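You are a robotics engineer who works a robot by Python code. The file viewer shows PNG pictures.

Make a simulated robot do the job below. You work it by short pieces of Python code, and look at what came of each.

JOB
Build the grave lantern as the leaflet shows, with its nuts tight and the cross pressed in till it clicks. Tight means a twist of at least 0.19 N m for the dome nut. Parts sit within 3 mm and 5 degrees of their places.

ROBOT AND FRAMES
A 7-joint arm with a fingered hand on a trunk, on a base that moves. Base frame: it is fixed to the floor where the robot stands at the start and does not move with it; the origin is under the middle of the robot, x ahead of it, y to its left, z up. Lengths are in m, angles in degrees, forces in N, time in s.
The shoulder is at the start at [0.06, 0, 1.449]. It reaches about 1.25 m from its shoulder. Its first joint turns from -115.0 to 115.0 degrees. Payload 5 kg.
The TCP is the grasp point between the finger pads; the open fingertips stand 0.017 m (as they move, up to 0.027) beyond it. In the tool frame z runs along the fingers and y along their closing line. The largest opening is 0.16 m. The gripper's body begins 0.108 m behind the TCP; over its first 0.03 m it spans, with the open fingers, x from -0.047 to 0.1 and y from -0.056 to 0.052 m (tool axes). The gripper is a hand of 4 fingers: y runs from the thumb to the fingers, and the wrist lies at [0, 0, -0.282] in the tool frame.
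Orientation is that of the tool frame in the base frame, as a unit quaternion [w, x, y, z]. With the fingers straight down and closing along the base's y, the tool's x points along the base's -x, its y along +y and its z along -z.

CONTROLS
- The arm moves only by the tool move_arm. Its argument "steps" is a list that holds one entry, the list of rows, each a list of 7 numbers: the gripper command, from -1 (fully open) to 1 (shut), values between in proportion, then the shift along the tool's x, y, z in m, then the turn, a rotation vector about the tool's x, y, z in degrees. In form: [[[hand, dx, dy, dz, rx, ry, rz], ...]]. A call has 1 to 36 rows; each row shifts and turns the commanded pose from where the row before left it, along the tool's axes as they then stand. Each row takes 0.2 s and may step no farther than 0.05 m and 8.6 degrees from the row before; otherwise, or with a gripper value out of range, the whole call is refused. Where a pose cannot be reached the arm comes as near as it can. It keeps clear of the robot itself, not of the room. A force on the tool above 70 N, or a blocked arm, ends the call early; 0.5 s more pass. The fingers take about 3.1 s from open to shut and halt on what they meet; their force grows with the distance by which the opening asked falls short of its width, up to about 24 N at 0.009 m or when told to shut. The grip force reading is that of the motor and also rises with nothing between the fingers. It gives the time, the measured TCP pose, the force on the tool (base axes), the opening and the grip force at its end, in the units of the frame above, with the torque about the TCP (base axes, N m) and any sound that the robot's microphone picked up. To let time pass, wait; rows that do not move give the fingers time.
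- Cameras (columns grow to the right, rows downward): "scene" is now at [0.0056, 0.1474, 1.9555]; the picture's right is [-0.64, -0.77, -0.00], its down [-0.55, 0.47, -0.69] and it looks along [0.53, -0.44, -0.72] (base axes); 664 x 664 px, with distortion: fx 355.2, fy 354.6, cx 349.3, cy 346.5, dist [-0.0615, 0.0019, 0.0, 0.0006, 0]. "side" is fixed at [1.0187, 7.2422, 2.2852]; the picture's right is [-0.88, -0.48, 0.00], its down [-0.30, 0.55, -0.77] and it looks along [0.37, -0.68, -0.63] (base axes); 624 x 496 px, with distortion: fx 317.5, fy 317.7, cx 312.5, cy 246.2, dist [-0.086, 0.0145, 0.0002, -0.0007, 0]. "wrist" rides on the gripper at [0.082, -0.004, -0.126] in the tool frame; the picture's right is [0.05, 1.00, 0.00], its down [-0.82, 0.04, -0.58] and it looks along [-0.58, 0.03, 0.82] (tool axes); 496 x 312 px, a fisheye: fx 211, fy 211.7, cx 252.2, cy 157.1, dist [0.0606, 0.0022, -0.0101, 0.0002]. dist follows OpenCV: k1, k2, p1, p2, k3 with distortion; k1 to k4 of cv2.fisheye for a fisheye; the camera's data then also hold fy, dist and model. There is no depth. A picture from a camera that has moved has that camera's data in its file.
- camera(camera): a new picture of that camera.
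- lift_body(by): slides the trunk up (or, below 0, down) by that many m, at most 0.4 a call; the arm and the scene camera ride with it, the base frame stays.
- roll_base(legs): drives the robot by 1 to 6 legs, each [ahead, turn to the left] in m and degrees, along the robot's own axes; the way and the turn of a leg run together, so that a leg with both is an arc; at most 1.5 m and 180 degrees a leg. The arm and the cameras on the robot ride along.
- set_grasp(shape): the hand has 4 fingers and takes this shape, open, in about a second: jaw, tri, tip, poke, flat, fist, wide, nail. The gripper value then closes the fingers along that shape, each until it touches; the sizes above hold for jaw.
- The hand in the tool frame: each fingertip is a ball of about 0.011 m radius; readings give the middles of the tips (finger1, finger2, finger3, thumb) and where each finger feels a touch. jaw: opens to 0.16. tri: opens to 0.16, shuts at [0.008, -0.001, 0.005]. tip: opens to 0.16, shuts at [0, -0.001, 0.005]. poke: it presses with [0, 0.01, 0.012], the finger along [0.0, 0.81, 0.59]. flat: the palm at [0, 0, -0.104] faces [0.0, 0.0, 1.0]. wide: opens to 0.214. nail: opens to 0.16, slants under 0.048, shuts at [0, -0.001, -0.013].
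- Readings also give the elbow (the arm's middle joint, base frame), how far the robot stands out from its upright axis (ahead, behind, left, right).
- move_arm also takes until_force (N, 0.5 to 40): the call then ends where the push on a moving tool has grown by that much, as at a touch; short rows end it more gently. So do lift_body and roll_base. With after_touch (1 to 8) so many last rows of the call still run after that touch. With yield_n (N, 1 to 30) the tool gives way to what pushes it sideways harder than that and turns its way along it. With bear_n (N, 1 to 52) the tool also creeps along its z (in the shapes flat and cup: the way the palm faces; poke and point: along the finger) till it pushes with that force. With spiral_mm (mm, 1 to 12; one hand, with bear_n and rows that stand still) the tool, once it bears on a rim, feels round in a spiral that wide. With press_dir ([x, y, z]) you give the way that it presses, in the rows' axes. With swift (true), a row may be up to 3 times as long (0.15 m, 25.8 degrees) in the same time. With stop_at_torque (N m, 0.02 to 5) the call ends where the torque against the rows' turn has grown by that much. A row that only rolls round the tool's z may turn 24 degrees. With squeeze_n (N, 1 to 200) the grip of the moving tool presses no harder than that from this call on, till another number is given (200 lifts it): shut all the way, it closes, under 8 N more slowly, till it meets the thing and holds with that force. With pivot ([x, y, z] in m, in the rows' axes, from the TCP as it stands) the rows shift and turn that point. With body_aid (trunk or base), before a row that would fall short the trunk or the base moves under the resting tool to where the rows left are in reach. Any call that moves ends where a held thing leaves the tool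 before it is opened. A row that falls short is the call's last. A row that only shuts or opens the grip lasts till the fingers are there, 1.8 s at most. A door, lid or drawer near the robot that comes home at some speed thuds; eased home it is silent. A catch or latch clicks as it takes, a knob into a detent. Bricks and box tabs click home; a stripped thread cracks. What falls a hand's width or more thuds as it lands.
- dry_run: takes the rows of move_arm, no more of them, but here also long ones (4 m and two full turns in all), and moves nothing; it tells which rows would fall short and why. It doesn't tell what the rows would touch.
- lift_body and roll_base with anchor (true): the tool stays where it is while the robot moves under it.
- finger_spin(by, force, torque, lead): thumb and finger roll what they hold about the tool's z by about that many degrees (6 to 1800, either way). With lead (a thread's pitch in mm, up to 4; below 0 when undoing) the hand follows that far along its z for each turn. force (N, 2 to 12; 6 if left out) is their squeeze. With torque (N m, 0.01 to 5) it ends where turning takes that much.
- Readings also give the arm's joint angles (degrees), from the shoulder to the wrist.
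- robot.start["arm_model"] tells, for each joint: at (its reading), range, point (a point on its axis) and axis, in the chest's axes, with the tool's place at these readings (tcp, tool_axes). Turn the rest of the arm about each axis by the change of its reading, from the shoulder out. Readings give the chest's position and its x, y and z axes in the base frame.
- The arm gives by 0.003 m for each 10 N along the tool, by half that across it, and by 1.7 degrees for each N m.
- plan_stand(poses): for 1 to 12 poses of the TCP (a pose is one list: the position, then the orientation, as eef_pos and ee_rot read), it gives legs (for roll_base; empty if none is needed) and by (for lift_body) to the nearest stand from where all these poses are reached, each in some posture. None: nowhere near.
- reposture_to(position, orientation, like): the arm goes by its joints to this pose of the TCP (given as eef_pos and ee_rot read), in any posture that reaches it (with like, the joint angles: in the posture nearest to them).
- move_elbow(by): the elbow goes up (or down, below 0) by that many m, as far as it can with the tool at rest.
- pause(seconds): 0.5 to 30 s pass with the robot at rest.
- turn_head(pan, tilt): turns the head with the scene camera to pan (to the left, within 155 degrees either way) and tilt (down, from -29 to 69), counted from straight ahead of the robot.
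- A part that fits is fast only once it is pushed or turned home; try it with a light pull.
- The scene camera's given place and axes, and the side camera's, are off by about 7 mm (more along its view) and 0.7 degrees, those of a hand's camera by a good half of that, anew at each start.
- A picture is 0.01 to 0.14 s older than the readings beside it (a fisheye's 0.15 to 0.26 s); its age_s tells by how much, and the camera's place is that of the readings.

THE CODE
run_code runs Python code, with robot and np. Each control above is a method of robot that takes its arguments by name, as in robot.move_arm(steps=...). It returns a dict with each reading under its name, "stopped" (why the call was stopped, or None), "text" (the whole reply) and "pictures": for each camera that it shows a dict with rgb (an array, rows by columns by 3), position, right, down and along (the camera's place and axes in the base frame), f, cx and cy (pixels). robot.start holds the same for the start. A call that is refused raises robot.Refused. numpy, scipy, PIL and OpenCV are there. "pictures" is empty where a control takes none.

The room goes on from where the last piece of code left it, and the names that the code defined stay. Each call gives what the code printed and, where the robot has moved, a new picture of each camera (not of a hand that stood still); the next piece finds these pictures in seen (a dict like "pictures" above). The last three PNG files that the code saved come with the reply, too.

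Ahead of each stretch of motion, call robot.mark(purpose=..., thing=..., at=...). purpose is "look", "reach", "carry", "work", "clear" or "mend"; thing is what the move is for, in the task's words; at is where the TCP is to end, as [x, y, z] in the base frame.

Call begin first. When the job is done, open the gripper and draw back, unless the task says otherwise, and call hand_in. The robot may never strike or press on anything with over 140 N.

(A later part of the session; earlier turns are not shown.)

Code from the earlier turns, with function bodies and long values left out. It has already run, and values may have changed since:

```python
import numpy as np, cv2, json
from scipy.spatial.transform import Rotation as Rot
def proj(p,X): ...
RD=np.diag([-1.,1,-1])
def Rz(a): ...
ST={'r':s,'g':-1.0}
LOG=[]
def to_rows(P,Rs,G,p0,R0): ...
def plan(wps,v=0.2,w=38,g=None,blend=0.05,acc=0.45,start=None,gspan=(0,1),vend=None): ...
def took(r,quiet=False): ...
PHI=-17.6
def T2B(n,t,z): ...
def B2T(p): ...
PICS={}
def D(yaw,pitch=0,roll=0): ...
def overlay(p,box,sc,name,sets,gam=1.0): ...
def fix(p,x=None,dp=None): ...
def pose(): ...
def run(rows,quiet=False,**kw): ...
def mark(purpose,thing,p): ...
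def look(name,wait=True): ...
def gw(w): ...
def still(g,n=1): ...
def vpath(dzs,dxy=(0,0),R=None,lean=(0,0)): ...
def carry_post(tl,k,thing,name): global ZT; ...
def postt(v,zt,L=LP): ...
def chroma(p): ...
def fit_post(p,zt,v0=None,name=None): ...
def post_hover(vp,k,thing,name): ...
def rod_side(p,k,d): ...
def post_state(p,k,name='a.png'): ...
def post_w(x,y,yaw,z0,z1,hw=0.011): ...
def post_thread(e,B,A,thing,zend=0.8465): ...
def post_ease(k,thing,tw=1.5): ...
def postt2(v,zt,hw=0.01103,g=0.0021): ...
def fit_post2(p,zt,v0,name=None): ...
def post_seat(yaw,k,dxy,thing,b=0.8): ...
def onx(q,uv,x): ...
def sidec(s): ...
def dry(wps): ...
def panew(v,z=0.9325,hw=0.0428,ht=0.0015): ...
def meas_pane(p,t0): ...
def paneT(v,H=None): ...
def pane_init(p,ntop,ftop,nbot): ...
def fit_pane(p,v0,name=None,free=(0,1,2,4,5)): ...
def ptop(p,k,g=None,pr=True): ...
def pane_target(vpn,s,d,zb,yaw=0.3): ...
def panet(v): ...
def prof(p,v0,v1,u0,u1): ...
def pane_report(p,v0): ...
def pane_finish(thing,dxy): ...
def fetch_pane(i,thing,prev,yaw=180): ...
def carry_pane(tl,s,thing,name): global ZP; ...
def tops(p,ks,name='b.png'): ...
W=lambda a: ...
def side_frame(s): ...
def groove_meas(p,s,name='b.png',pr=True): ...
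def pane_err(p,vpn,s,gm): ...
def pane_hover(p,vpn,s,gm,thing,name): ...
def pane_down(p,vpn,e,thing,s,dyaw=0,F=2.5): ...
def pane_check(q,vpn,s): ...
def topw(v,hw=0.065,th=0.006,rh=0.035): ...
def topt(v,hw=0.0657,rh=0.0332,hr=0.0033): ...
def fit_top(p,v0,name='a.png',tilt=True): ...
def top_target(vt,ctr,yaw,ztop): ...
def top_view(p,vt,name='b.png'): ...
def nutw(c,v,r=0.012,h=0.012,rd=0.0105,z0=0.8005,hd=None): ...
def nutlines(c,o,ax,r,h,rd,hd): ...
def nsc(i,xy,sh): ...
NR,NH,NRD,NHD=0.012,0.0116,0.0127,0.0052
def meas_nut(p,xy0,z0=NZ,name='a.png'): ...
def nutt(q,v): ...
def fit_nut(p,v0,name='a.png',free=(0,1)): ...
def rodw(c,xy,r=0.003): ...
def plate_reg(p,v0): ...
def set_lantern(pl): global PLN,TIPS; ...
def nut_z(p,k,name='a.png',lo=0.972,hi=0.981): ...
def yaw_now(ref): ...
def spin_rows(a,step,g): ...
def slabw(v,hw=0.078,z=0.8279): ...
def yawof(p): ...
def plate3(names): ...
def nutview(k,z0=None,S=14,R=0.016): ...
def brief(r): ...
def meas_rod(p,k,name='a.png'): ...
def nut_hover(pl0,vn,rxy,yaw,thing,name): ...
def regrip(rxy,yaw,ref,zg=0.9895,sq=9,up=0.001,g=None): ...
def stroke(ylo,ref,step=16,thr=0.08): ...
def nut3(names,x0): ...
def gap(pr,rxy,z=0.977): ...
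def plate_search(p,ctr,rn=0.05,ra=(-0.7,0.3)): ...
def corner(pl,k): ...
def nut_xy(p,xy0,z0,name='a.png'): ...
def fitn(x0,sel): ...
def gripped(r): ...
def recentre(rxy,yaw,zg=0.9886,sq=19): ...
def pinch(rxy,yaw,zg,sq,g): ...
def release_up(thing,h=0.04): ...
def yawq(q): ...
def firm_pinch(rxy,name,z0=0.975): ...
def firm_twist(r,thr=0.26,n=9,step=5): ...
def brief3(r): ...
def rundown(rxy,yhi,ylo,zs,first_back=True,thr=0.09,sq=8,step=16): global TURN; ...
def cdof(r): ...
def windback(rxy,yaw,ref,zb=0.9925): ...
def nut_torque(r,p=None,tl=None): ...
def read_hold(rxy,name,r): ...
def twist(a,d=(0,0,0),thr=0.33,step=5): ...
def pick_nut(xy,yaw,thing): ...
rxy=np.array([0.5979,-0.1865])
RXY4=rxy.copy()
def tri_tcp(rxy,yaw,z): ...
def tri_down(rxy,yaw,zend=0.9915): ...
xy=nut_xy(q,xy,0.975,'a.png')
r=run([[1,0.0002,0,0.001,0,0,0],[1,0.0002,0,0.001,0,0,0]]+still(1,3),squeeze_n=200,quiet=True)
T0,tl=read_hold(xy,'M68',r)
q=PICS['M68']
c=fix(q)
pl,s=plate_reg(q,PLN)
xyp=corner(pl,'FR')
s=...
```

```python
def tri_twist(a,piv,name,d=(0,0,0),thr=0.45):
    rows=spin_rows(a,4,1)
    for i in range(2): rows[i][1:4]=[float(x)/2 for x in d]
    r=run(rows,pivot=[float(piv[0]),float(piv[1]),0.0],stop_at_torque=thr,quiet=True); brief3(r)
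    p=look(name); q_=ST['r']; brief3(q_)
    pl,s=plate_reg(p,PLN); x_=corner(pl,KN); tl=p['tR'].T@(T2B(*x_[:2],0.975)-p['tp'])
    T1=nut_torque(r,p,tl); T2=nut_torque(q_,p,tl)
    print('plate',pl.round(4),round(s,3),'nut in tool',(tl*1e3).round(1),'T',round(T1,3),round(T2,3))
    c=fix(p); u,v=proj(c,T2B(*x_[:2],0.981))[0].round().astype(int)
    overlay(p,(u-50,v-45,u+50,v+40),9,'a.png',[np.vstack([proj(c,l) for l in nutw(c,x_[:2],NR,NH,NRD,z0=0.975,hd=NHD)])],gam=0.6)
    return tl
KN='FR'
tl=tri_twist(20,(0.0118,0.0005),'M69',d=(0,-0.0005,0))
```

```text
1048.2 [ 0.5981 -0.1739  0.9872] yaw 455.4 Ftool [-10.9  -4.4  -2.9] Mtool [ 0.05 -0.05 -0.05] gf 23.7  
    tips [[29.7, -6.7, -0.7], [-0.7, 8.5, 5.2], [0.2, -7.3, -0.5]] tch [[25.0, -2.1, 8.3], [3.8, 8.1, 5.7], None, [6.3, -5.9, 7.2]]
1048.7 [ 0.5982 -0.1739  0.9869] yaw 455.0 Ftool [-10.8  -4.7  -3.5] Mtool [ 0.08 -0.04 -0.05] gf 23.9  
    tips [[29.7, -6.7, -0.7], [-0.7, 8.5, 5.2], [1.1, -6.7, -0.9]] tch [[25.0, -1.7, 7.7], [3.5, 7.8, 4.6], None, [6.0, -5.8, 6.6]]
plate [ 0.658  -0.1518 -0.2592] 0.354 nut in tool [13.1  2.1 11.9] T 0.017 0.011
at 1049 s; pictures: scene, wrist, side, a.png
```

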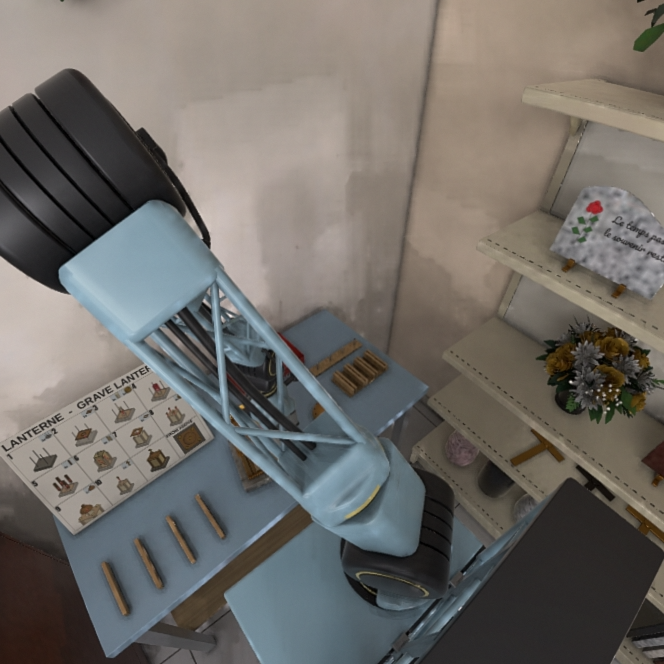

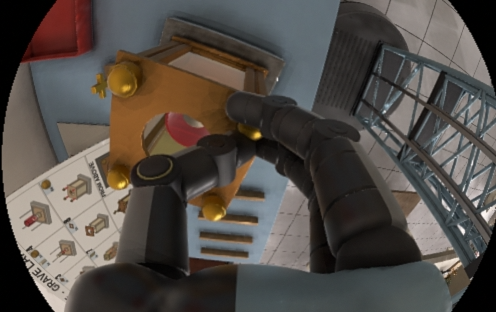

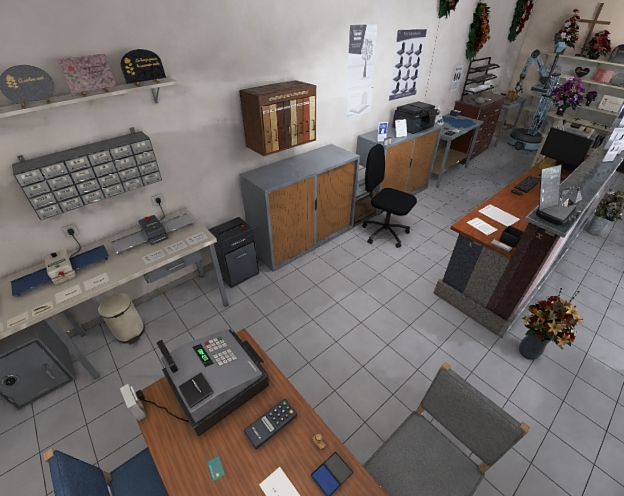

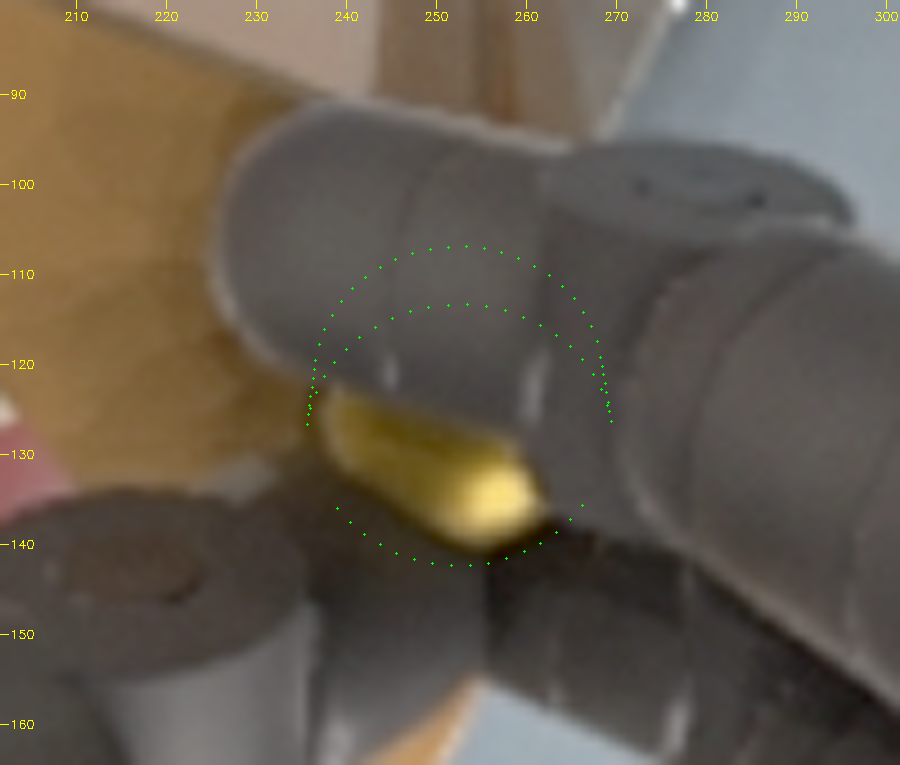

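```python
tl=tri_twist(18,(0.0138,0.0008),'M70',d=(-0.002,-0.0008,0),thr=0.4)
```

```text
1050.3 [ 0.6043 -0.1727  0.9878] yaw 439.5 Ftool [-2.9 -2.5 -5.4] Mtool [ 0.08  0.05 -0.01] gf 23.5 stopped in row 6: the force on the tool passed its limit at 89 N (the readings are from after the stop); the commanded pose is now the measured one 
    tips [[30.1, -12.5, -2.7], [-0.4, 9.9, 5.8], [-0.2, -2.9, -1.1]] tch [[25.1, -4.3, 3.3], None, None, None]
1050.8 [ 0.6042 -0.1723  0.9879] yaw 439.5 Ftool [-3.9 -3.2 -5.2] Mtool [ 0.02  0.01 -0.04] gf 23.9  
    tips [[30.1, -12.5, -2.7], [-0.4, 9.9, 5.8], [-0.2, -2.9, -1.1]] tch [[25.7, -3.3, 2.4], None, None, None]
plate [ 0.6581 -0.1521 -0.2582] 0.343 nut in tool [16.2  3.9 12.9] T -0.019 0.004
at 1051 s; hardest force stop 89 N; pictures: scene, wrist, side, a.png
```

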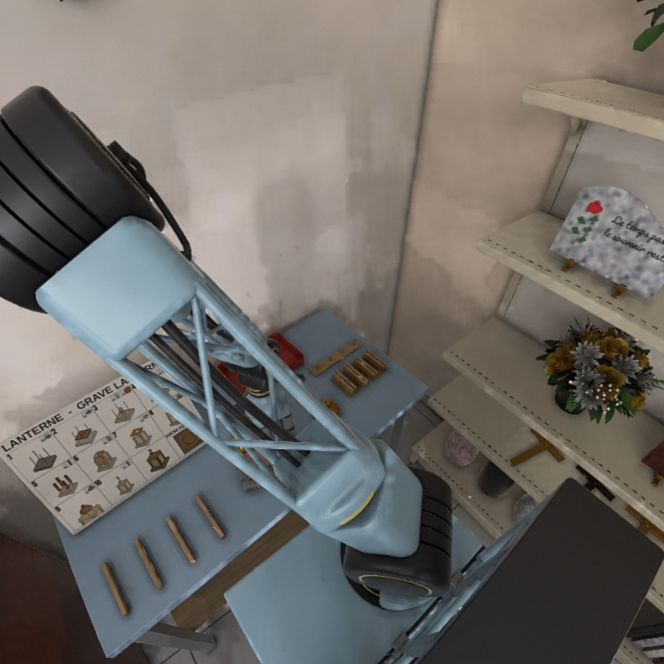

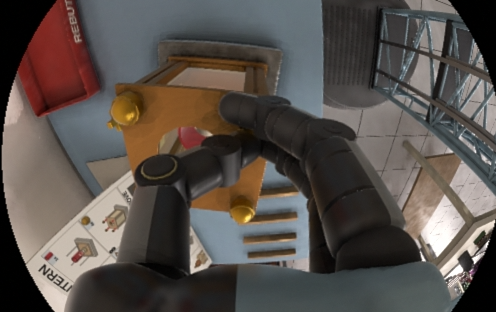

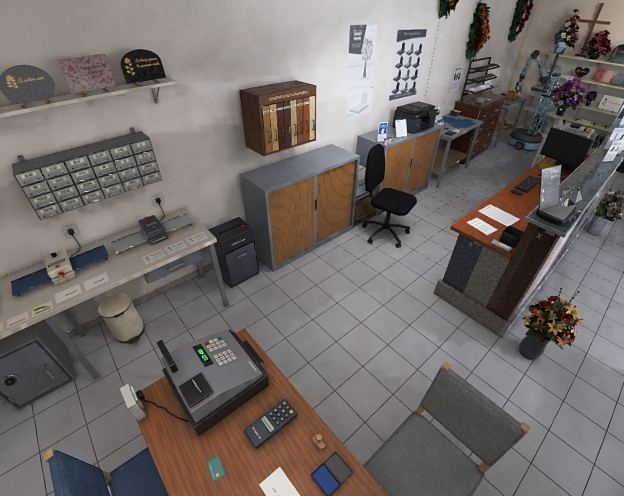

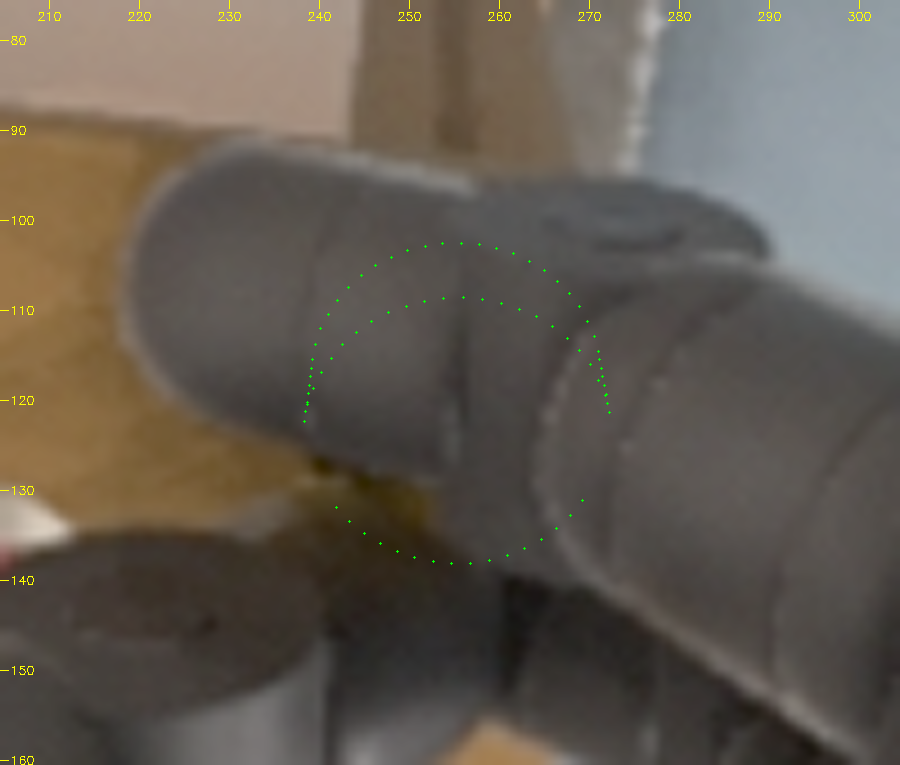

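```python
print(type(LOG[-1]), (LOG[-1].keys() if isinstance(LOG[-1],dict) else LOG[-1]))
```

```text
<class 'dict'> dict_keys(['stopped', 'text', 'time_s', 'eef_pos', 'ee_rot', 'contact_force', 'mean force', 'moment', 'width', 'gripper_force', 'shape', 'fingertips', 'touch', 'joint angles', 'elbow', 'trunk travel left (down, up)', 'robot x, y, heading', 'stands out', 'chest position', 'chest axes', 'head pan, tilt', 'stops so far'])
at 1051 s; pictures: none, as the robot has not moved
```

```python
def row(r):
    p=np.array(r['eef_pos']); qq=r['ee_rot']; R=Rot.from_quat([qq[1],qq[2],qq[3],qq[0]]).as_matrix()
    y=Rot.from_matrix(Rz(-PHI)@R@RD).as_euler('ZYX',degrees=True)[0]%360
    F=R.T@np.array(r.get('mean force') or r['contact_force']); f=(np.array(r['fingertips'])*1e3).round(1); t=r.get('touch')
    t=t and [None if x is None else (np.array(x)*1e3).round(0).astype(int).tolist() for x in t]
    print(r['time_s'],r['shape'],(B2T(p)*1e3).round(1),'%.0f'%y,'F',F.round(1),'Mz',r['moment'][2],'gf',r['gripper_force'],'f2',f[1],'th',f[3],('f1 '+str(f[0])) if r['shape']=='tri' else '',t,(r['stopped'] or '')[8:50])
for i,r in enumerate(LOG):
    if r['time_s']>520 and r['time_s']<1040 and (r['gripper_force']>12 or r['shape']=='tri'): row(r)
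print(LOG[-1]['stops so far'])
```

```text
[None, [0, 11, 7], None, [0, -11, 5]] 
690.9 tip [ 594.4 -118.5  989. ] 134 F [0.2 1.4 0. ] Mz 0.01 gf 14.0 f2 [-0.1 17.9  6.4] th [  0.2 -17.9   3.7]  [None, [0, 12, 6], None, [0, -11, 4]] 
695.5 tip [ 594.4 -118.2  988.6] 315 F [-0.2 -0.5  0.4] Mz 0.02 gf 14.1 f2 [ 0.  14.5  4.1] th [  0.3 -18.7   2.1]  [None, [0, 11, 5], None, [0, -12, 3]] 
696.0 tip [ 594.4 -118.2  988.7] 315 F [-0.6 -0.1  0. ] Mz 0.02 gf 14.0 f2 [ 0.  14.5  4.1] th [  0.3 -18.7   2.1]  [None, [0, 10, 5], None, [0, -12, 3]] 
701.2 tip [ 593.5 -118.8  988.2] 134 F [-0.6  0.   0.8] Mz 0.02 gf 13.8 f2 [-0.3 16.7  5.2] th [  0.2 -18.9   3. ]  [None, [0, 12, 5], None, [0, -12, 3]] 
701.7 tip [ 593.5 -118.8  988.2] 134 F [-0.6  1.2 -0.2] Mz -0.04 gf 13.8 f2 [-0.3 16.7  5.2] th [  0.2 -18.9   3. ]  [None, [0, 13, 4], None, [0, -11, 2]] 
706.3 tip [ 593.3 -118.5  988.3] 315 F [ 0.4 -1.2 -0.3] Mz 0.02 gf 14.1 f2 [ 0.3 15.8  4.5] th [  0.2 -18.9   3. ]  [None, [0, 11, 5], None, [0, -12, 4]] 
706.8 tip [ 593.3 -118.5  988.3] 315 F [-0.3 -0.5 -0.6] Mz 0.02 gf 14.2 f2 [ 0.3 15.8  4.5] th [  0.2 -18.9   3. ]  [None, [1, 11, 5], None, [0, -12, 3]] 
712.6 tip [ 592.9 -118.3  988.1] 134 F [-0.2 -0.6 -2.5] Mz -0.04 gf 12.9 f2 [-0.2 16.3  4.8] th [  0.  -17.6   3. ]  [None, [0, 12, 5], None, [0, -11, 4]] 
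717.3 tip [ 592.5 -118.2  989.1] 315 F [-4.8 -2.3 -0.4] Mz -0.01 gf 14.3 f2 [ 0.3 16.   5. ] th [  0.  -17.6   3. ]  [None, [0, 10, 5], None, [0, -12, 4]] 
717.8 tip [ 592.5 -118.3  989.1] 315 F [-3.2 -0.9 -0.4] Mz 0.01 gf 14.0 f2 [ 0.3 16.   5. ] th [  0.  -17.6   3. ]  [None, [0, 12, 5], None, [0, -12, 3]] 
748.3 tip [620.6 -83.6 987.9] 358 F [ 3.3  3.1 -2. ] Mz 0.02 gf 18.6 f2 [ 0.8 15.8  5.5] th [  0.2 -19.    2.4]  [None, [-2, 12, 5], None, [-1, -13, 4]] 
748.8 tip [620.6 -83.6 987.9] 358 F [ 2.9  2.9 -1.5] Mz 0.0 gf 19.1 f2 [ 0.8 15.8  5.5] th [  0.2 -19.    2.4]  [None, [-2, 13, 5], None, [-2, -13, 4]] 
753.0 tip [623.2 -83.6 989.5] 312 F [-0.7  0.2 -4.8] Mz 0.01 gf 13.2 f2 [-0.2 15.9  4.3] th [  0.3 -20.    3.1]  [None, [2, 11, 6], None, [1, -14, 6]] 
758.6 tip [623.  -83.1 989.5] 58 F [ 0.7 -2.3 -0.7] Mz 0.1 gf 20.8 f2 [ 0.1 19.5  4.6] th [  0.2 -21.5   3.2]  [None, [-1, 13, 5], None, [1, -11, 4]] 
759.1 tip [623.  -83.1 989.5] 58 F [ 0.4 -2.6 -0.1] Mz 0.07 gf 20.9 f2 [ 0.1 19.5  4.6] th [  0.2 -21.5   3.2]  [None, [-1, 12, 6], None, [1, -11, 5]] 
761.4 tip [622.1 -83.1 991.4] 346 F [-3.1 -2.8 -7.7] Mz 0.2 gf 20.8 f2 [ 0.6 19.   5.3] th [  0.4 -20.4   2.6]  [None, [-1, 12, 8], None, [1, -12, 8]] 
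761.9 tip [622.1 -83.1 991.5] 346 F [-2.8 -3.5 -7.4] Mz 0.14 gf 20.8 f2 [ 0.6 19.   5.3] th [  0.4 -20.4   2.6]  [None, [-1, 12, 9], None, [1, -12, 8]] 
769.0 tip [620.3 -83.6 988.9] 35 F [-0.6 -0.2 -0. ] Mz -0.04 gf 24.2 f2 [-0.5 18.2  3.4] th [  0.1 -22.    2.7]  [None, [0, 11, 5], None, [-1, -12, 5]] 
769.8 tip [620.9 -82.5 988.7] 35 F [ 0.6  1.6 -5.4] Mz 0.01 gf 24.6 f2 [ 0.6 17.6  5. ] th [  0.3 -21.3   3.3]  [None, [1, 11, 5], None, [0, -12, 5]] 
770.3 tip [620.9 -82.5 988.8] 35 F [ 0.5  0.  -4.4] Mz 0.0 gf 23.8 f2 [ 0.6 17.6  5. ] th [  0.3 -21.3   3.3]  [None, [0, 11, 5], None, [0, -12, 5]] 
772.5 tip [625.4 -81.4 986.8] 6 F [-5.3 -0.6 -3.1] Mz -0.06 gf 24.0 f2 [-0.1 15.5  4.4] th [  0.3 -18.    1.8]  [None, [2, 11, 4], None, [3, -12, 5]] in row 7: the torque grew by the amount as
773.0 tip [625.4 -81.4 986.9] 6 F [-6.4  0.3 -1.9] Mz -0.05 gf 24.0 f2 [-0.1 15.5  4.4] th [  0.3 -18.    1.8]  [None, [2, 10, 4], None, [2, -12, 4]] 
773.9 tip [625.9 -82.7 987.9] 357 F [-12.8  -1.   -3.2] Mz 0.17 gf 23.8 f2 [-0.1 15.5  4.4] th [  0.3 -18.    1.8]  [None, [1, 11, 4], None, [2, -13, 4]] 
774.4 tip [625.9 -82.8 987.8] 357 F [-12.1   0.7  -3.7] Mz 0.15 gf 24.3 f2 [-0.1 15.5  4.4] th [  0.3 -18.    1.8]  [None, [1, 11, 4], None, [3, -13, 4]] 
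775.2 tip [626.6 -82.9 987.3] 353 F [-10.6   0.2  -5.7] Mz 0.2 gf 23.7 f2 [-0.1 15.5  4.4] th [  0.3 -18.    1.8]  [None, [1, 10, 4], None, [3, -13, 4]] 
775.7 tip [626.6 -82.9 987.3] 353 F [-11.2  -0.5  -5.1] Mz 0.26 gf 23.7 f2 [-0.1 15.5  4.4] th [  0.3 -18.    1.8]  [None, [1, 10, 4], None, [3, -13, 4]] 
783.8 tip [719.2 -99.9 987.3] 345 F [ 1.4  1.6 -1.2] Mz -0.08 gf 24.2 f2 [-0.4 16.1  5.1] th [  0.6 -19.2   1.5]  [None, [0, 12, 5], None, [-2, -13, 4]] 
786.9 tip [ 720.3 -100.2  986.2] 298 F [-0.3 -1.9 -7.7] Mz 0.15 gf 24.2 f2 [-0.5 15.3  5.1] th [  0.6 -19.2   1.5]  [None, [-2, 10, 6], None, [1, -14, 3]] 
787.4 tip [ 719.1 -100.1  987.2] 298 F [ 0.3 -0.1 -6.5] Mz 0.21 gf 24.1 f2 [-0.5 15.3  5.1] th [  0.  -17.4   2.1]  [None, [0, 12, 5], None, [2, -13, 4]] 
789.5 tip [ 721.2 -100.5  987.1] 282 F [-0.1 -0.8 -1.3] Mz 0.2 gf 23.5 f2 [-0.5 15.3  5.1] th [  0.  -17.4   2.1]  [None, [-1, 12, 6], None, [1, -13, 4]] in row 5: the torque grew by the amount as
790.0 tip [ 721.2 -100.5  987.1] 282 F [-0.1  0.2 -1.4] Mz 0.19 gf 24.0 f2 [-0.5 15.3  5.1] th [  0.  -17.4   2.1]  [None, [-1, 12, 5], None, [1, -13, 4]] 
791.7 tip [722.  -95.2 987. ] 259 F [ 8.9  0.1 -2.2] Mz 0.16 gf 23.8 f2 [-0.5 15.3  5.1] th [  0.  -17.4   2.1]  [None, [-2, 12, 6], None, [-1, -11, 4]] 
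792.2 tip [722.  -95.2 986.9] 258 F [10.4 -0.5 -3.8] Mz 0.17 gf 24.3 f2 [-0.5 15.3  5.1] th [  0.  -17.4   2.1]  [None, [-2, 10, 5], None, [0, -11, 4]] 
796.0 tri [ 720.6 -102.3 1028. ] 258 F [-0.1 -0.5  0.1] Mz -0.01 gf 0.0 f2 [ 0.1 89.4  7.5] th [  0.1 -90.4   5. ] f1 [30.1 89.7  5.9] None 
799.1 tri [ 720.6 -102.3 1028. ] 258 F [ 0.  -0.1  0.1] Mz -0.01 gf 0.0 f2 [ 0.3 26.9  6.2] th [  0.5 -29.1   3.8] f1 [29.3 27.5  6.3] None 
799.6 tri [ 720.7 -102.3 1028. ] 258 F [-0.   0.   0.1] Mz 0.02 gf 0.0 f2 [-0.2 28.   6.6] th [  0.5 -29.1   3.8] f1 [29.8 27.5  6.6] None 
801.4 tri [ 718.2 -110.   987.5] 258 F [ 0.3 -0.3  0.3] Mz 0.01 gf 0.0 f2 [-0.2 25.9  5.4] th [  0.6 -28.5   4.2] f1 [30.7 26.1  5.2] None 
801.9 tri [ 718.2 -110.   987.7] 258 F [ 0.2  0.2 -0.2] Mz 0.0 gf 0.1 f2 [-0.2 25.9  5.4] th [  0.6 -28.5   4.2] f1 [30.7 26.1  5.2] None 
803.6 tri [ 718.2 -110.   987.6] 258 F [-0.   0.1  0.6] Mz 0.02 gf 4.0 f2 [-0.2 20.8  5.9] th [ -1.5 -22.6   4.5] f1 [30.3 10.1  5.4] None 
804.1 tri [ 717.8 -110.3  987.5] 258 F [0.4 0.2 0. ] Mz 0.01 gf 5.9 f2 [ 0.5 19.2  6. ] th [ -0.3 -19.7   3.2] f1 [30.1  7.9  4.8] [[21, 6, 4], [5, 11, 6], None, [6, -10, 4]] 
805.7 tri [ 716.5 -111.5  987.1] 258 F [-0.4 -0.6 -2.8] Mz -0.05 gf 24.3 f2 [ 1.1 18.1  5.5] th [  0.4 -17.4   3.4] f1 [29.9  2.5  4.4] [[22, 4, 5], [4, 12, 6], None, [5, -9, 5]] 
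806.2 tri [ 716.4 -111.5  987.1] 258 F [-0.9 -1.  -2.9] Mz 0.0 gf 24.1 f2 [ 1.1 18.1  5.5] th [  0.4 -17.4   3.4] f1 [29.9  2.5  4.4] [[22, 3, 5], [3, 10, 6], None, [6, -10, 5]] 
808.0 tri [ 710.8 -111.7  987.1] 240 F [-5.5 -6.3 -3.2] Mz 0.32 gf 24.0 f2 [ 0.2 13.7  5.1] th [ -0.2 -10.2   0.5] f1 [30.1 -5.1  2.2] [[24, 2, 9], [4, 10, 5], None, [5, -6, 4]] 
808.5 tri [ 710.8 -111.7  987.1] 240 F [-5.1 -5.7 -3.9] Mz 0.26 gf 24.2 f2 [ 0.2 13.7  5.1] th [ -0.2 -10.2   0.5] f1 [30.1 -5.1  2.2] [[24, 2, 9], [4, 10, 5], None, [5, -6, 5]] 
810.2 tri [ 711.8 -111.3  988.4] 240 F [-0.1  0.1 -1.4] Mz -0.04 gf 0.0 f2 [-0.3 28.7  7. ] th [  0.3 -28.9   3.5] f1 [30.4 29.7  6.6] None 
811.7 tri [ 712.8 -109.3 1038.7] 240 F [-0.1  0.6  0.7] Mz -0.01 gf 0.1 f2 [-0.3 47.5  6.8] th [ -0.7 -48.6   4.3] f1 [29.8 47.4  6.2] None 
919.4 tip [ 703.4 -199.7  988.1] 265 F [ 1.   1.5 -0.1] Mz 0.06 gf 23.8 f2 [ 0.3 19.8  5.9] th [  0.  -21.7   3.3]  [None, [-2, 12, 5], None, [0, -12, 4]] 
920.2 tip [ 703.3 -199.8  987.7] 265 F [ 1.2  1.1 -2.7] Mz 0.06 gf 24.5 f2 [ 0.3 19.8  5.9] th [  0.  -21.7   3.3]  [None, [-2, 13, 5], None, [0, -13, 4]] 
920.7 tip [ 703.2 -199.8  987.7] 265 F [ 2.   2.1 -3.3] Mz 0.05 gf 24.0 f2 [ 0.3 19.8  5.9] th [  0.  -21.7   3.3]  [None, [-1, 13, 6], None, [0, -14, 4]] 
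922.6 tip [ 705.7 -195.7  986.2] 235 F [11.9  0.6 -2.1] Mz 0.0 gf 23.6 f2 [0.2 6.1 1.4] th [  0.1 -10.5  -0.4]  [None, [-4, 4, 3], None, [-5, -6, 2]] 
1038.1 tri [ 593.4 -175.7 1028.3] 115 F [ 0.1 -0.5 -0.6] Mz -0.01 gf 0.0 f2 [ 0.  89.3  6.7] th [  0.4 -89.1   4.5] f1 [29.6 92.5  5.7] None 
1, the hardest at 89 N
at 1051 s; pictures: none, as the robot has not moved
```

```python
p0,R0=pose(); Yg=120
pt=T2B(*RXY4,1.029); mark('mend','dome nut 4',pt)
r=run(vpath([-0.002,-0.004,-0.005]),until_force=9,quiet=True); brief3(r)
if not r['stopped'] and not (r.get('touch') and any(x is not None for x in r['touch'])):
    p0,R0=pose()
    r=run(plan([(p0+[0,0,0.010],R0),(pt,D(Yg))],v=0.1,w=38,acc=0.3,blend=0.006,g=gw(0.04),gspan=(0.3,1)),quiet=True); brief3(r)
    took(robot.set_grasp(shape='tip'),True); ST['g']=-1; brief(ST['r'])
    q=look('M71'); print(plate_reg(q,PLN)); xy=nut_xy(q,RXY4,0.975,'a.png')
    rr=robot.camera(camera='wrist'); print({k:v for k,v in rr.items() if k not in('pictures',)})
```

```text
1052.2 [ 0.605  -0.1718  0.9932] yaw 439.5 Ftool [-5.4 -2.5 -5.6] Mtool [-0.   -0.02 -0.01] gf 24.3 stopped in row 3: the force on the tool changed by as much as was asked; the commanded pose now lies on the row's line, as far along as the tool got 
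    tips [[30.5, -9.7, -2.4], [-0.4, 9.9, 5.8], [-0.2, -2.9, -1.1]] tch [[25.0, -2.8, 4.2], None, None, None]
at 1052 s; pictures: scene, wrist, side
```

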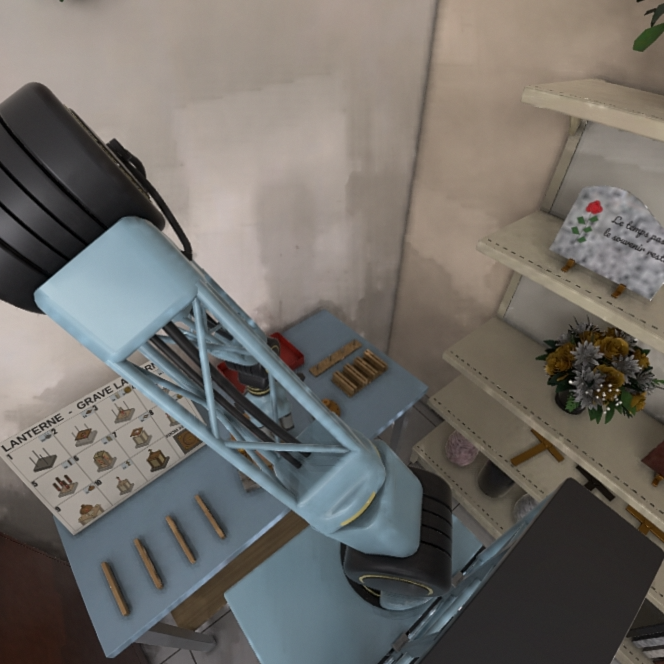

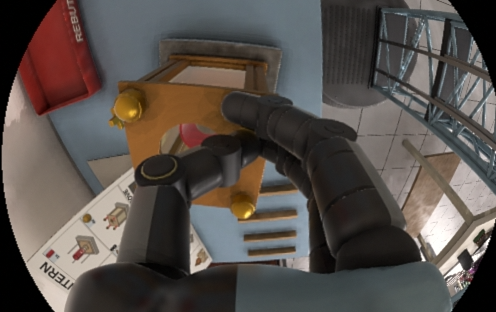

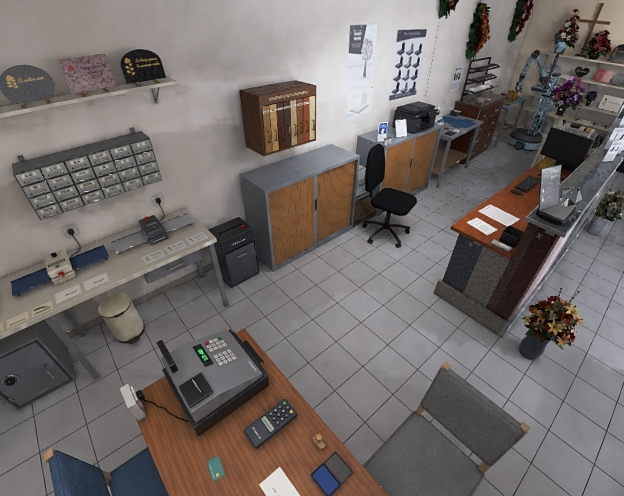

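```python
g=gw(0.02)
r=run([[g,0,0,-0.001,0,0,0],[g,0,0,-0.002,0,0,0],[g,0,0,-0.003,0,0,0],[g,0,0,-0.003,0,0,0],[g,0,0,-0.003,0,0,0]],until_force=18,quiet=True); brief3(r)
if not r['stopped'] and not (r.get('touch') and any(x is not None for x in r['touch'])):
    p0,R0=pose()
    r=run(plan([(p0+[0,0,0.008],R0),(pt,D(Yg))],v=0.1,w=38,acc=0.3,blend=0.006,g=gw(0.05),gspan=(0.0,1)),quiet=True); brief3(r)
    took(robot.set_grasp(shape='tip'),True); ST['g']=-1; brief(ST['r'])
    q=look('M71'); print(plate_reg(q,PLN)); xy=nut_xy(q,RXY4,0.975,'a.png')
    rr=robot.camera(camera='wrist'); print({k:v for k,v in rr.items() if k not in('pictures',)})
```

```text
1053.7 [ 0.6032 -0.1743  1.0031] yaw 439.4 Ftool [0.  0.2 0.8] Mtool [ 0.03  0.01 -0.03] gf 0.1  
    tips [[30.6, 22.1, 7.4], [-0.3, 20.3, 6.6], [0.2, -21.7, 4.3]] tch None
1055.8 [ 0.5979 -0.1854  1.0293] yaw 479.9 Ftool [ 0.6 -0.2  0.7] Mtool [ 0.01 -0.01  0.05] gf 0.0  
    tips [[30.4, 34.6, 6.9], [-0.3, 34.4, 6.6], [-0.3, -36.4, 3.7]] tch None
1056.7 [ 0.5977 -0.1852  1.0293] yaw 479.7 Ftool [-1.1 -0.7 -0.3] Mz -0.01 gf 0.1 cd 179.2 tch None 
(array([ 0.6576, -0.1517, -0.2542]), np.float64(0.6241491359722113))
nut [ 0.5977 -0.188 ] 0.588 tool [ 2.87  1.88 54.24]
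{'stopped': None, 'text': 'taken', 'taken': ''}
at 1057 s; pictures: scene, wrist, side, a.png
```

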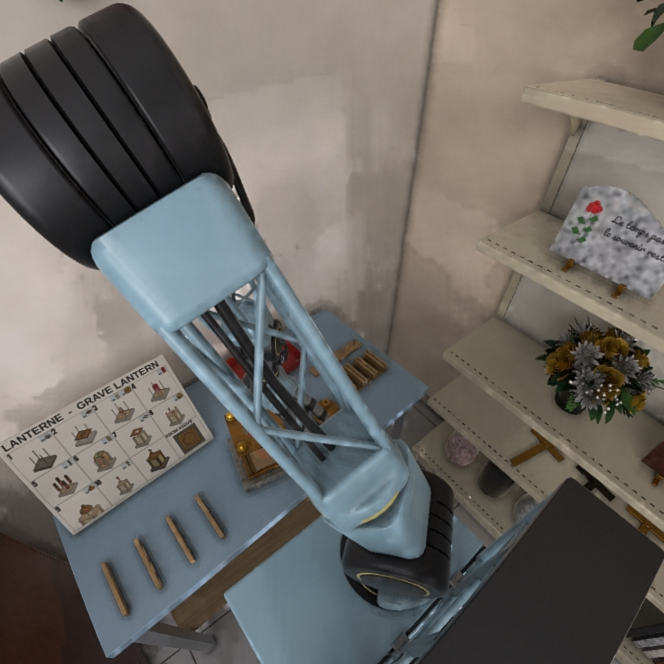

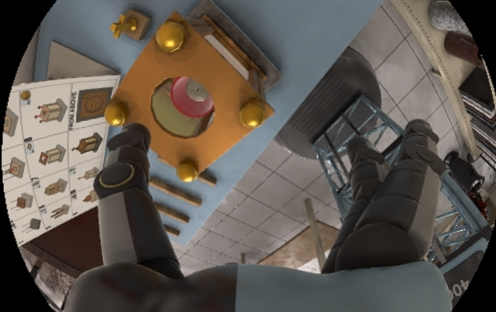

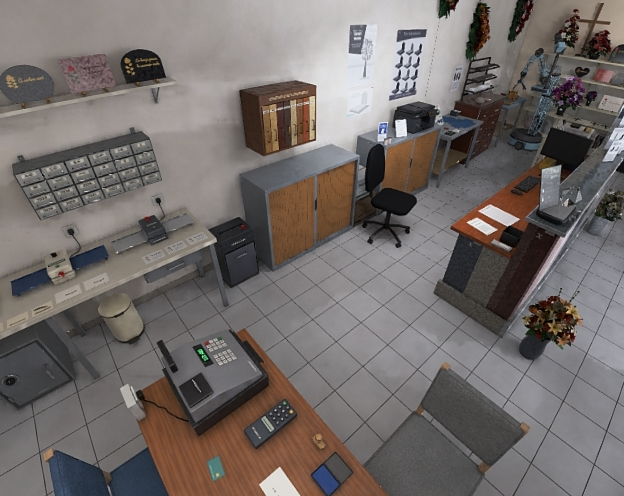

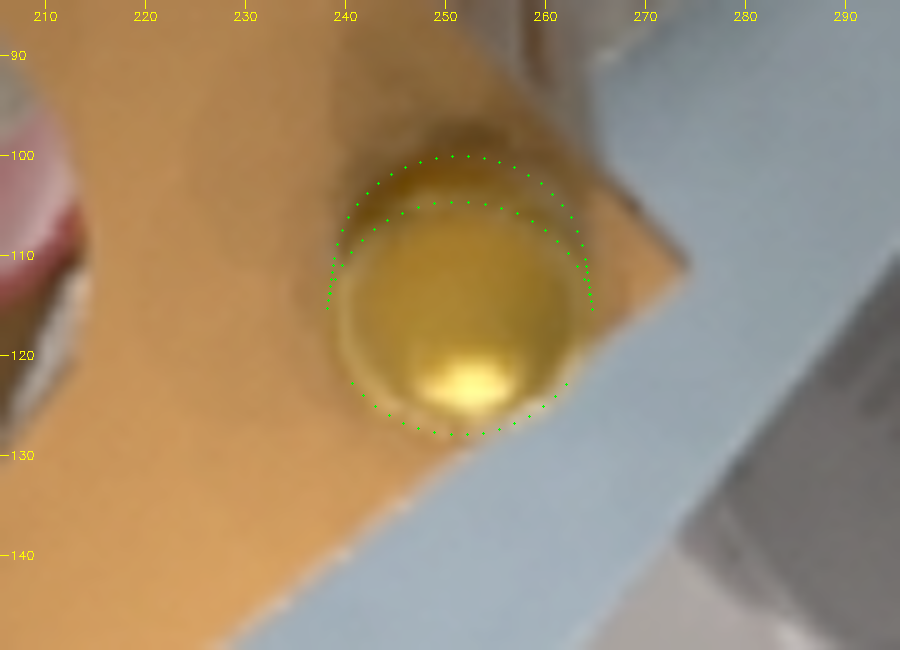

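```python
set_lantern(np.array([0.6579,-0.1517,-0.256])); print(PLN)
rxy=np.array([0.5975,-0.1874])
def tip_down(rxy,yaw,zend=0.9915,nclose=13):
    p0,R0=pose(); Rt=D(yaw); g0=ST['g']; g1=gw(0.032)
    zs=np.r_[np.linspace(p0[2],1.004,nclose+1)[1:],1.001,0.998,0.995,0.993,zend]
    G=np.r_[np.linspace(g0,g1,nclose)[1:],[g1]*6]
    b0=B2T(p0)[:2]; n=len(zs); f=np.clip(np.arange(1,n+1)/(nclose*0.8),0,1); f=f*f*(3-2*f)
    P=[T2B(*(b0+(rxy-b0)*a),z) for a,z in zip(f,zs)]
    rv=Rot.from_matrix(R0.T@Rt).as_rotvec(); Rs=[R0@Rot.from_rotvec(rv*a).as_matrix() for a in f]
    return run(to_rows(P,Rs,list(G),p0,R0),quiet=True,until_force=6)
mark('mend','dome nut 4',T2B(*rxy,0.9885))
r=tip_down(rxy,150); brief(r)
q=look('M72'); xy=nut_xy(q,rxy,0.975,'a.png'); print(plate_reg(q,PLN)); brief(ST['r'])
```

```text
[ 0.6579 -0.1517 -0.256 ]
1061.2 [ 0.5978 -0.1878  0.992 ] yaw 150.0 Ftool [ 1.1 -0.1 -0.1] Mz -0.02 gf 0.1 cd 56.8 tch None 
nut [ 0.5976 -0.1886] 0.84 tool [ 0.15  0.95 17.38]
(array([ 0.6572, -0.1523, -0.2659]), np.float64(0.4106141410788018))
1061.7 [ 0.5979 -0.1878  0.9924] yaw 150.0 Ftool [0.1 0.1 0.4] Mz -0.02 gf 0.0 cd 56.8 tch None
at 1062 s; pictures: scene, wrist, side, a.png
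```

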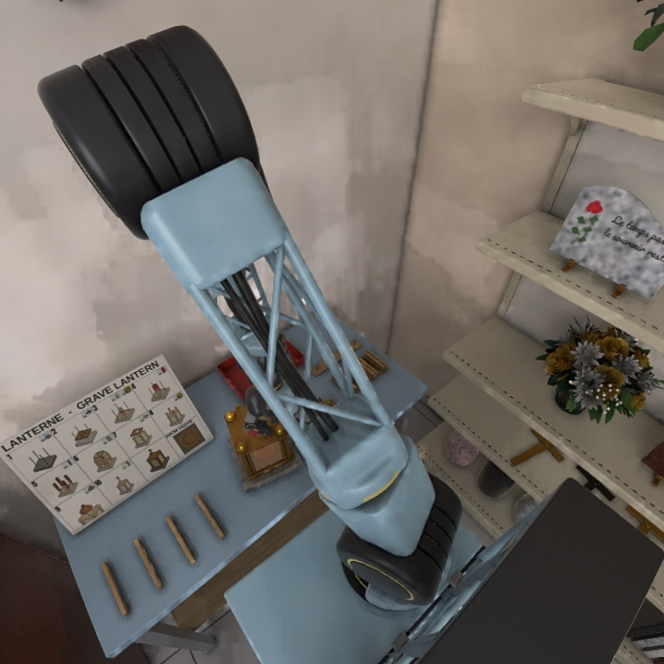

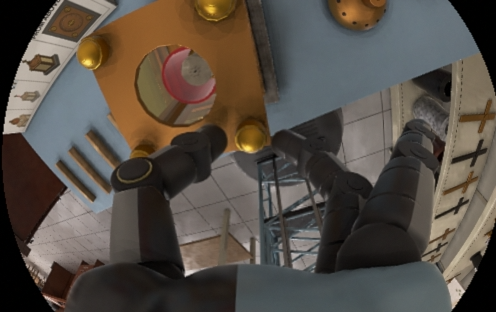

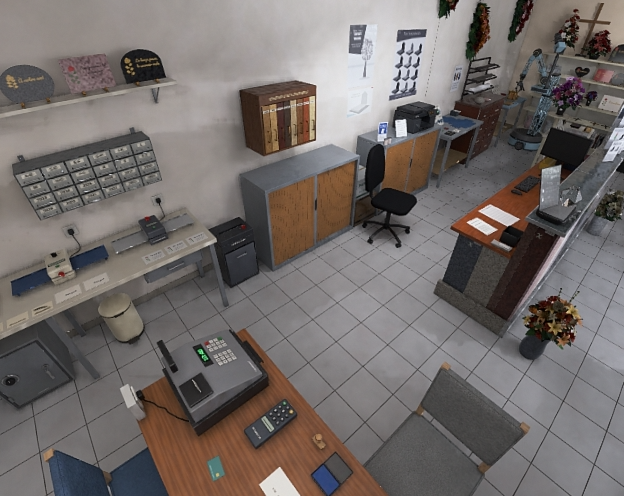

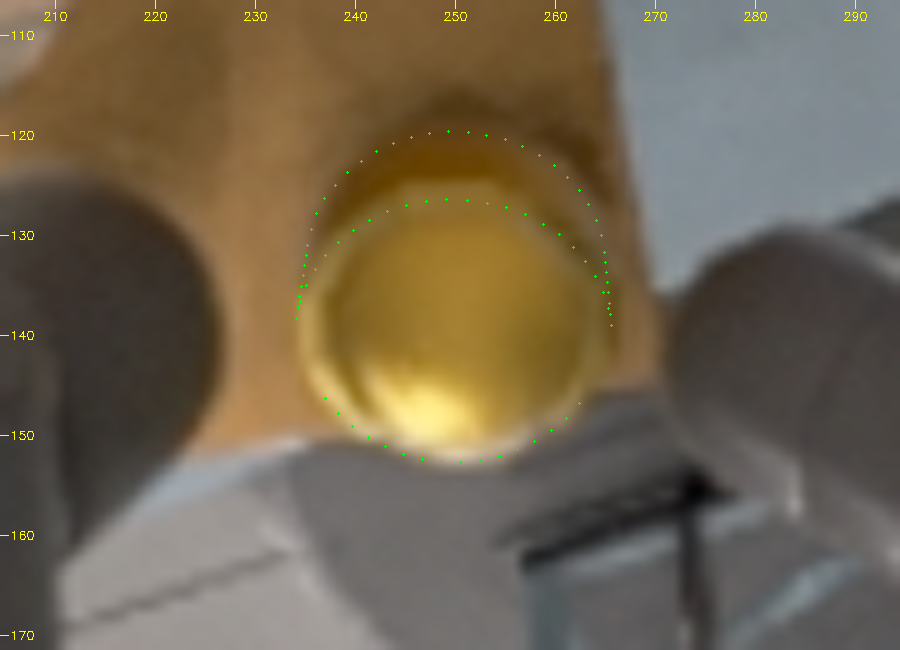

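```python
r=run([[gw(0.028),0.0001,0.0004,0.0019,0,0,0],[gw(0.026),0.0001,0.0004,0.0018,0,0,0]]+still(gw(0.002)),squeeze_n=24,quiet=True); brief(r)
def hold2(name,r,rxy,n=2):
    p=look(name); rs=[r,ST['r']]
    for i in range(n-2): took(robot.pause(seconds=0.5),True); rs.append(ST['r'])
    xy=nut_xy(p,rxy,0.975,'a.png'); tl=p['tR'].T@(T2B(*xy,0.975)-p['tp'])
    Ts=[nut_torque(x,p,tl) for x in rs]; brief(ST['r']); print('   T',np.round(Ts,3),'mean',round(float(np.mean(Ts)),3),'meanF',(p['tR'].T@np.array(ST['r']['mean force'])).round(1))
    return np.mean(Ts),tl,xy
T,tl,xy=hold2('M73',r,xy)
```

```text
1063.3 [ 0.5976 -0.1884  0.9882] yaw 150.1 Ftool [-0.6  0.8 -1.3] Mz 0.09 gf 24.1 cd 36.1 tch ([-0.0007, 0.0116, 0.0052], [0.0, -0.012, 0.0036]) 
nut [ 0.5986 -0.1886] 0.742 tool [ 0.79  0.24 12.63]
1063.8 [ 0.598  -0.188   0.9876] yaw 150.2 Ftool [-0.8  0.4 -1.6] Mz 0.08 gf 23.6 cd 34.3 tch ([-0.0009, 0.0118, 0.0039], [0.0013, -0.0117, 0.0039]) 
   T [0.091 0.081] mean 0.086 meanF [-0.4  0.8 -0.5]
at 1064 s; pictures: scene, wrist, side, a.png
```

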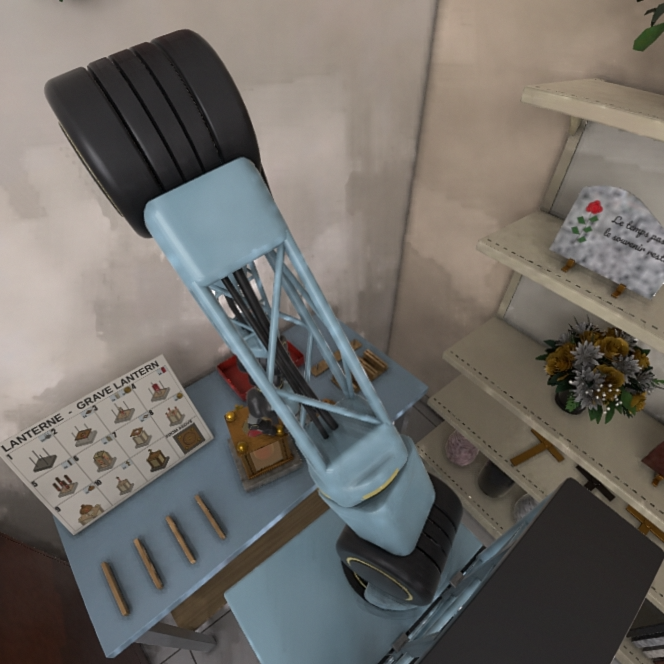

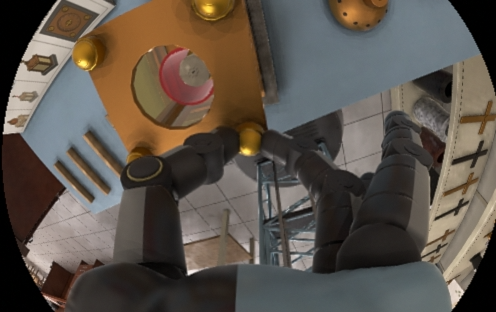

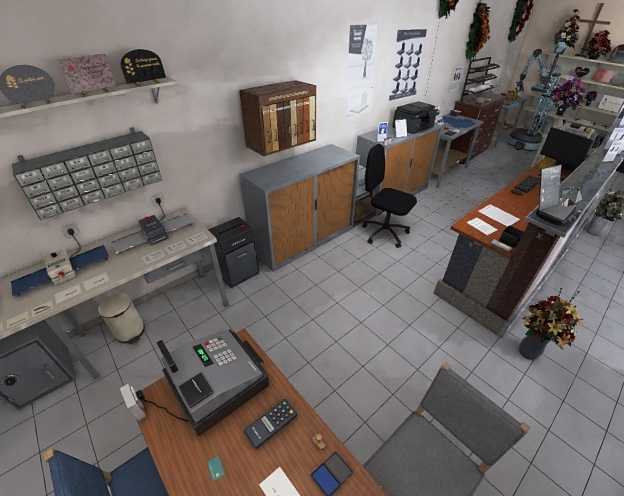

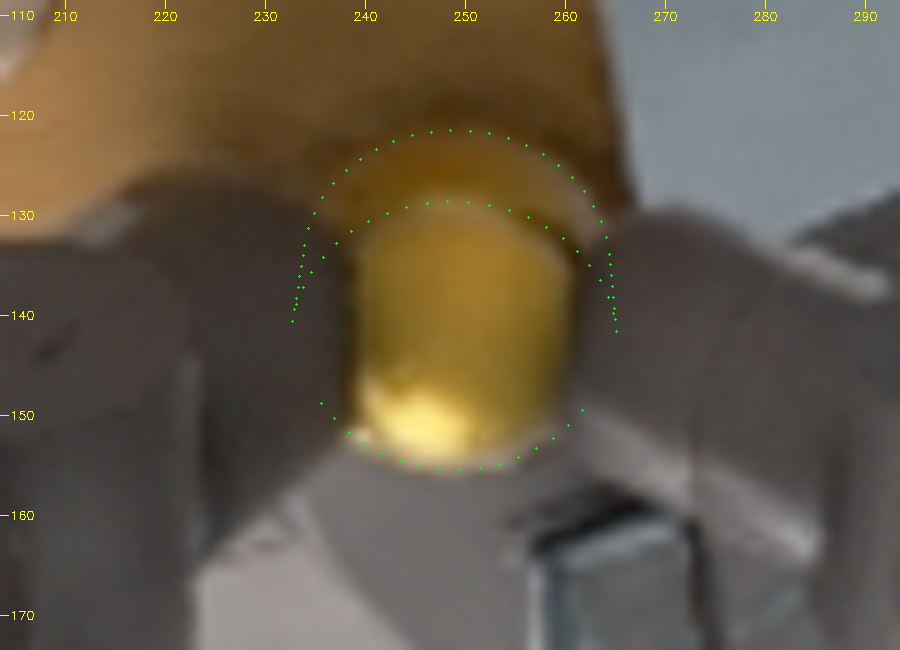

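```python
mark('work','dome nut 4',T2B(*xy,0.988))
def tw(a,d=(0,0,0),thr=0.35):
    rows=spin_rows(a,3,ST['g'])
    for i in range(2): rows[i][1:4]=[float(x)/2 for x in d]
    r=run(rows,stop_at_torque=thr,quiet=True); brief(r); return r
r=tw(9,d=(0.0003,0,0)); T,tl,xy=hold2('M74',r,xy,3)
```

```text
1064.9 [ 0.5962 -0.1872  0.9884] yaw 141.2 Ftool [-5.  -1.2 -0.8] Mz 0.1 gf 24.1 cd 34.0 tch ([0.0012, 0.0117, 0.0054], [0.0017, -0.0125, 0.0055]) 
nut [ 0.5975 -0.1885] 0.728 tool [ 2.45  0.51 14.6 ]
1065.9 [ 0.5953 -0.1868  0.9901] yaw 140.9 Ftool [-6.2  0.2 -7.7] Mz 0.03 gf 5.4 cd 32.5 tch ([0.0022, 0.0122, 0.0066], [0.0024, -0.0114, 0.0074]) 
   T [0.1   0.025 0.036] mean 0.054 meanF [-7.2  0.7 -6. ]
at 1066 s; pictures: scene, wrist, side, a.png
```

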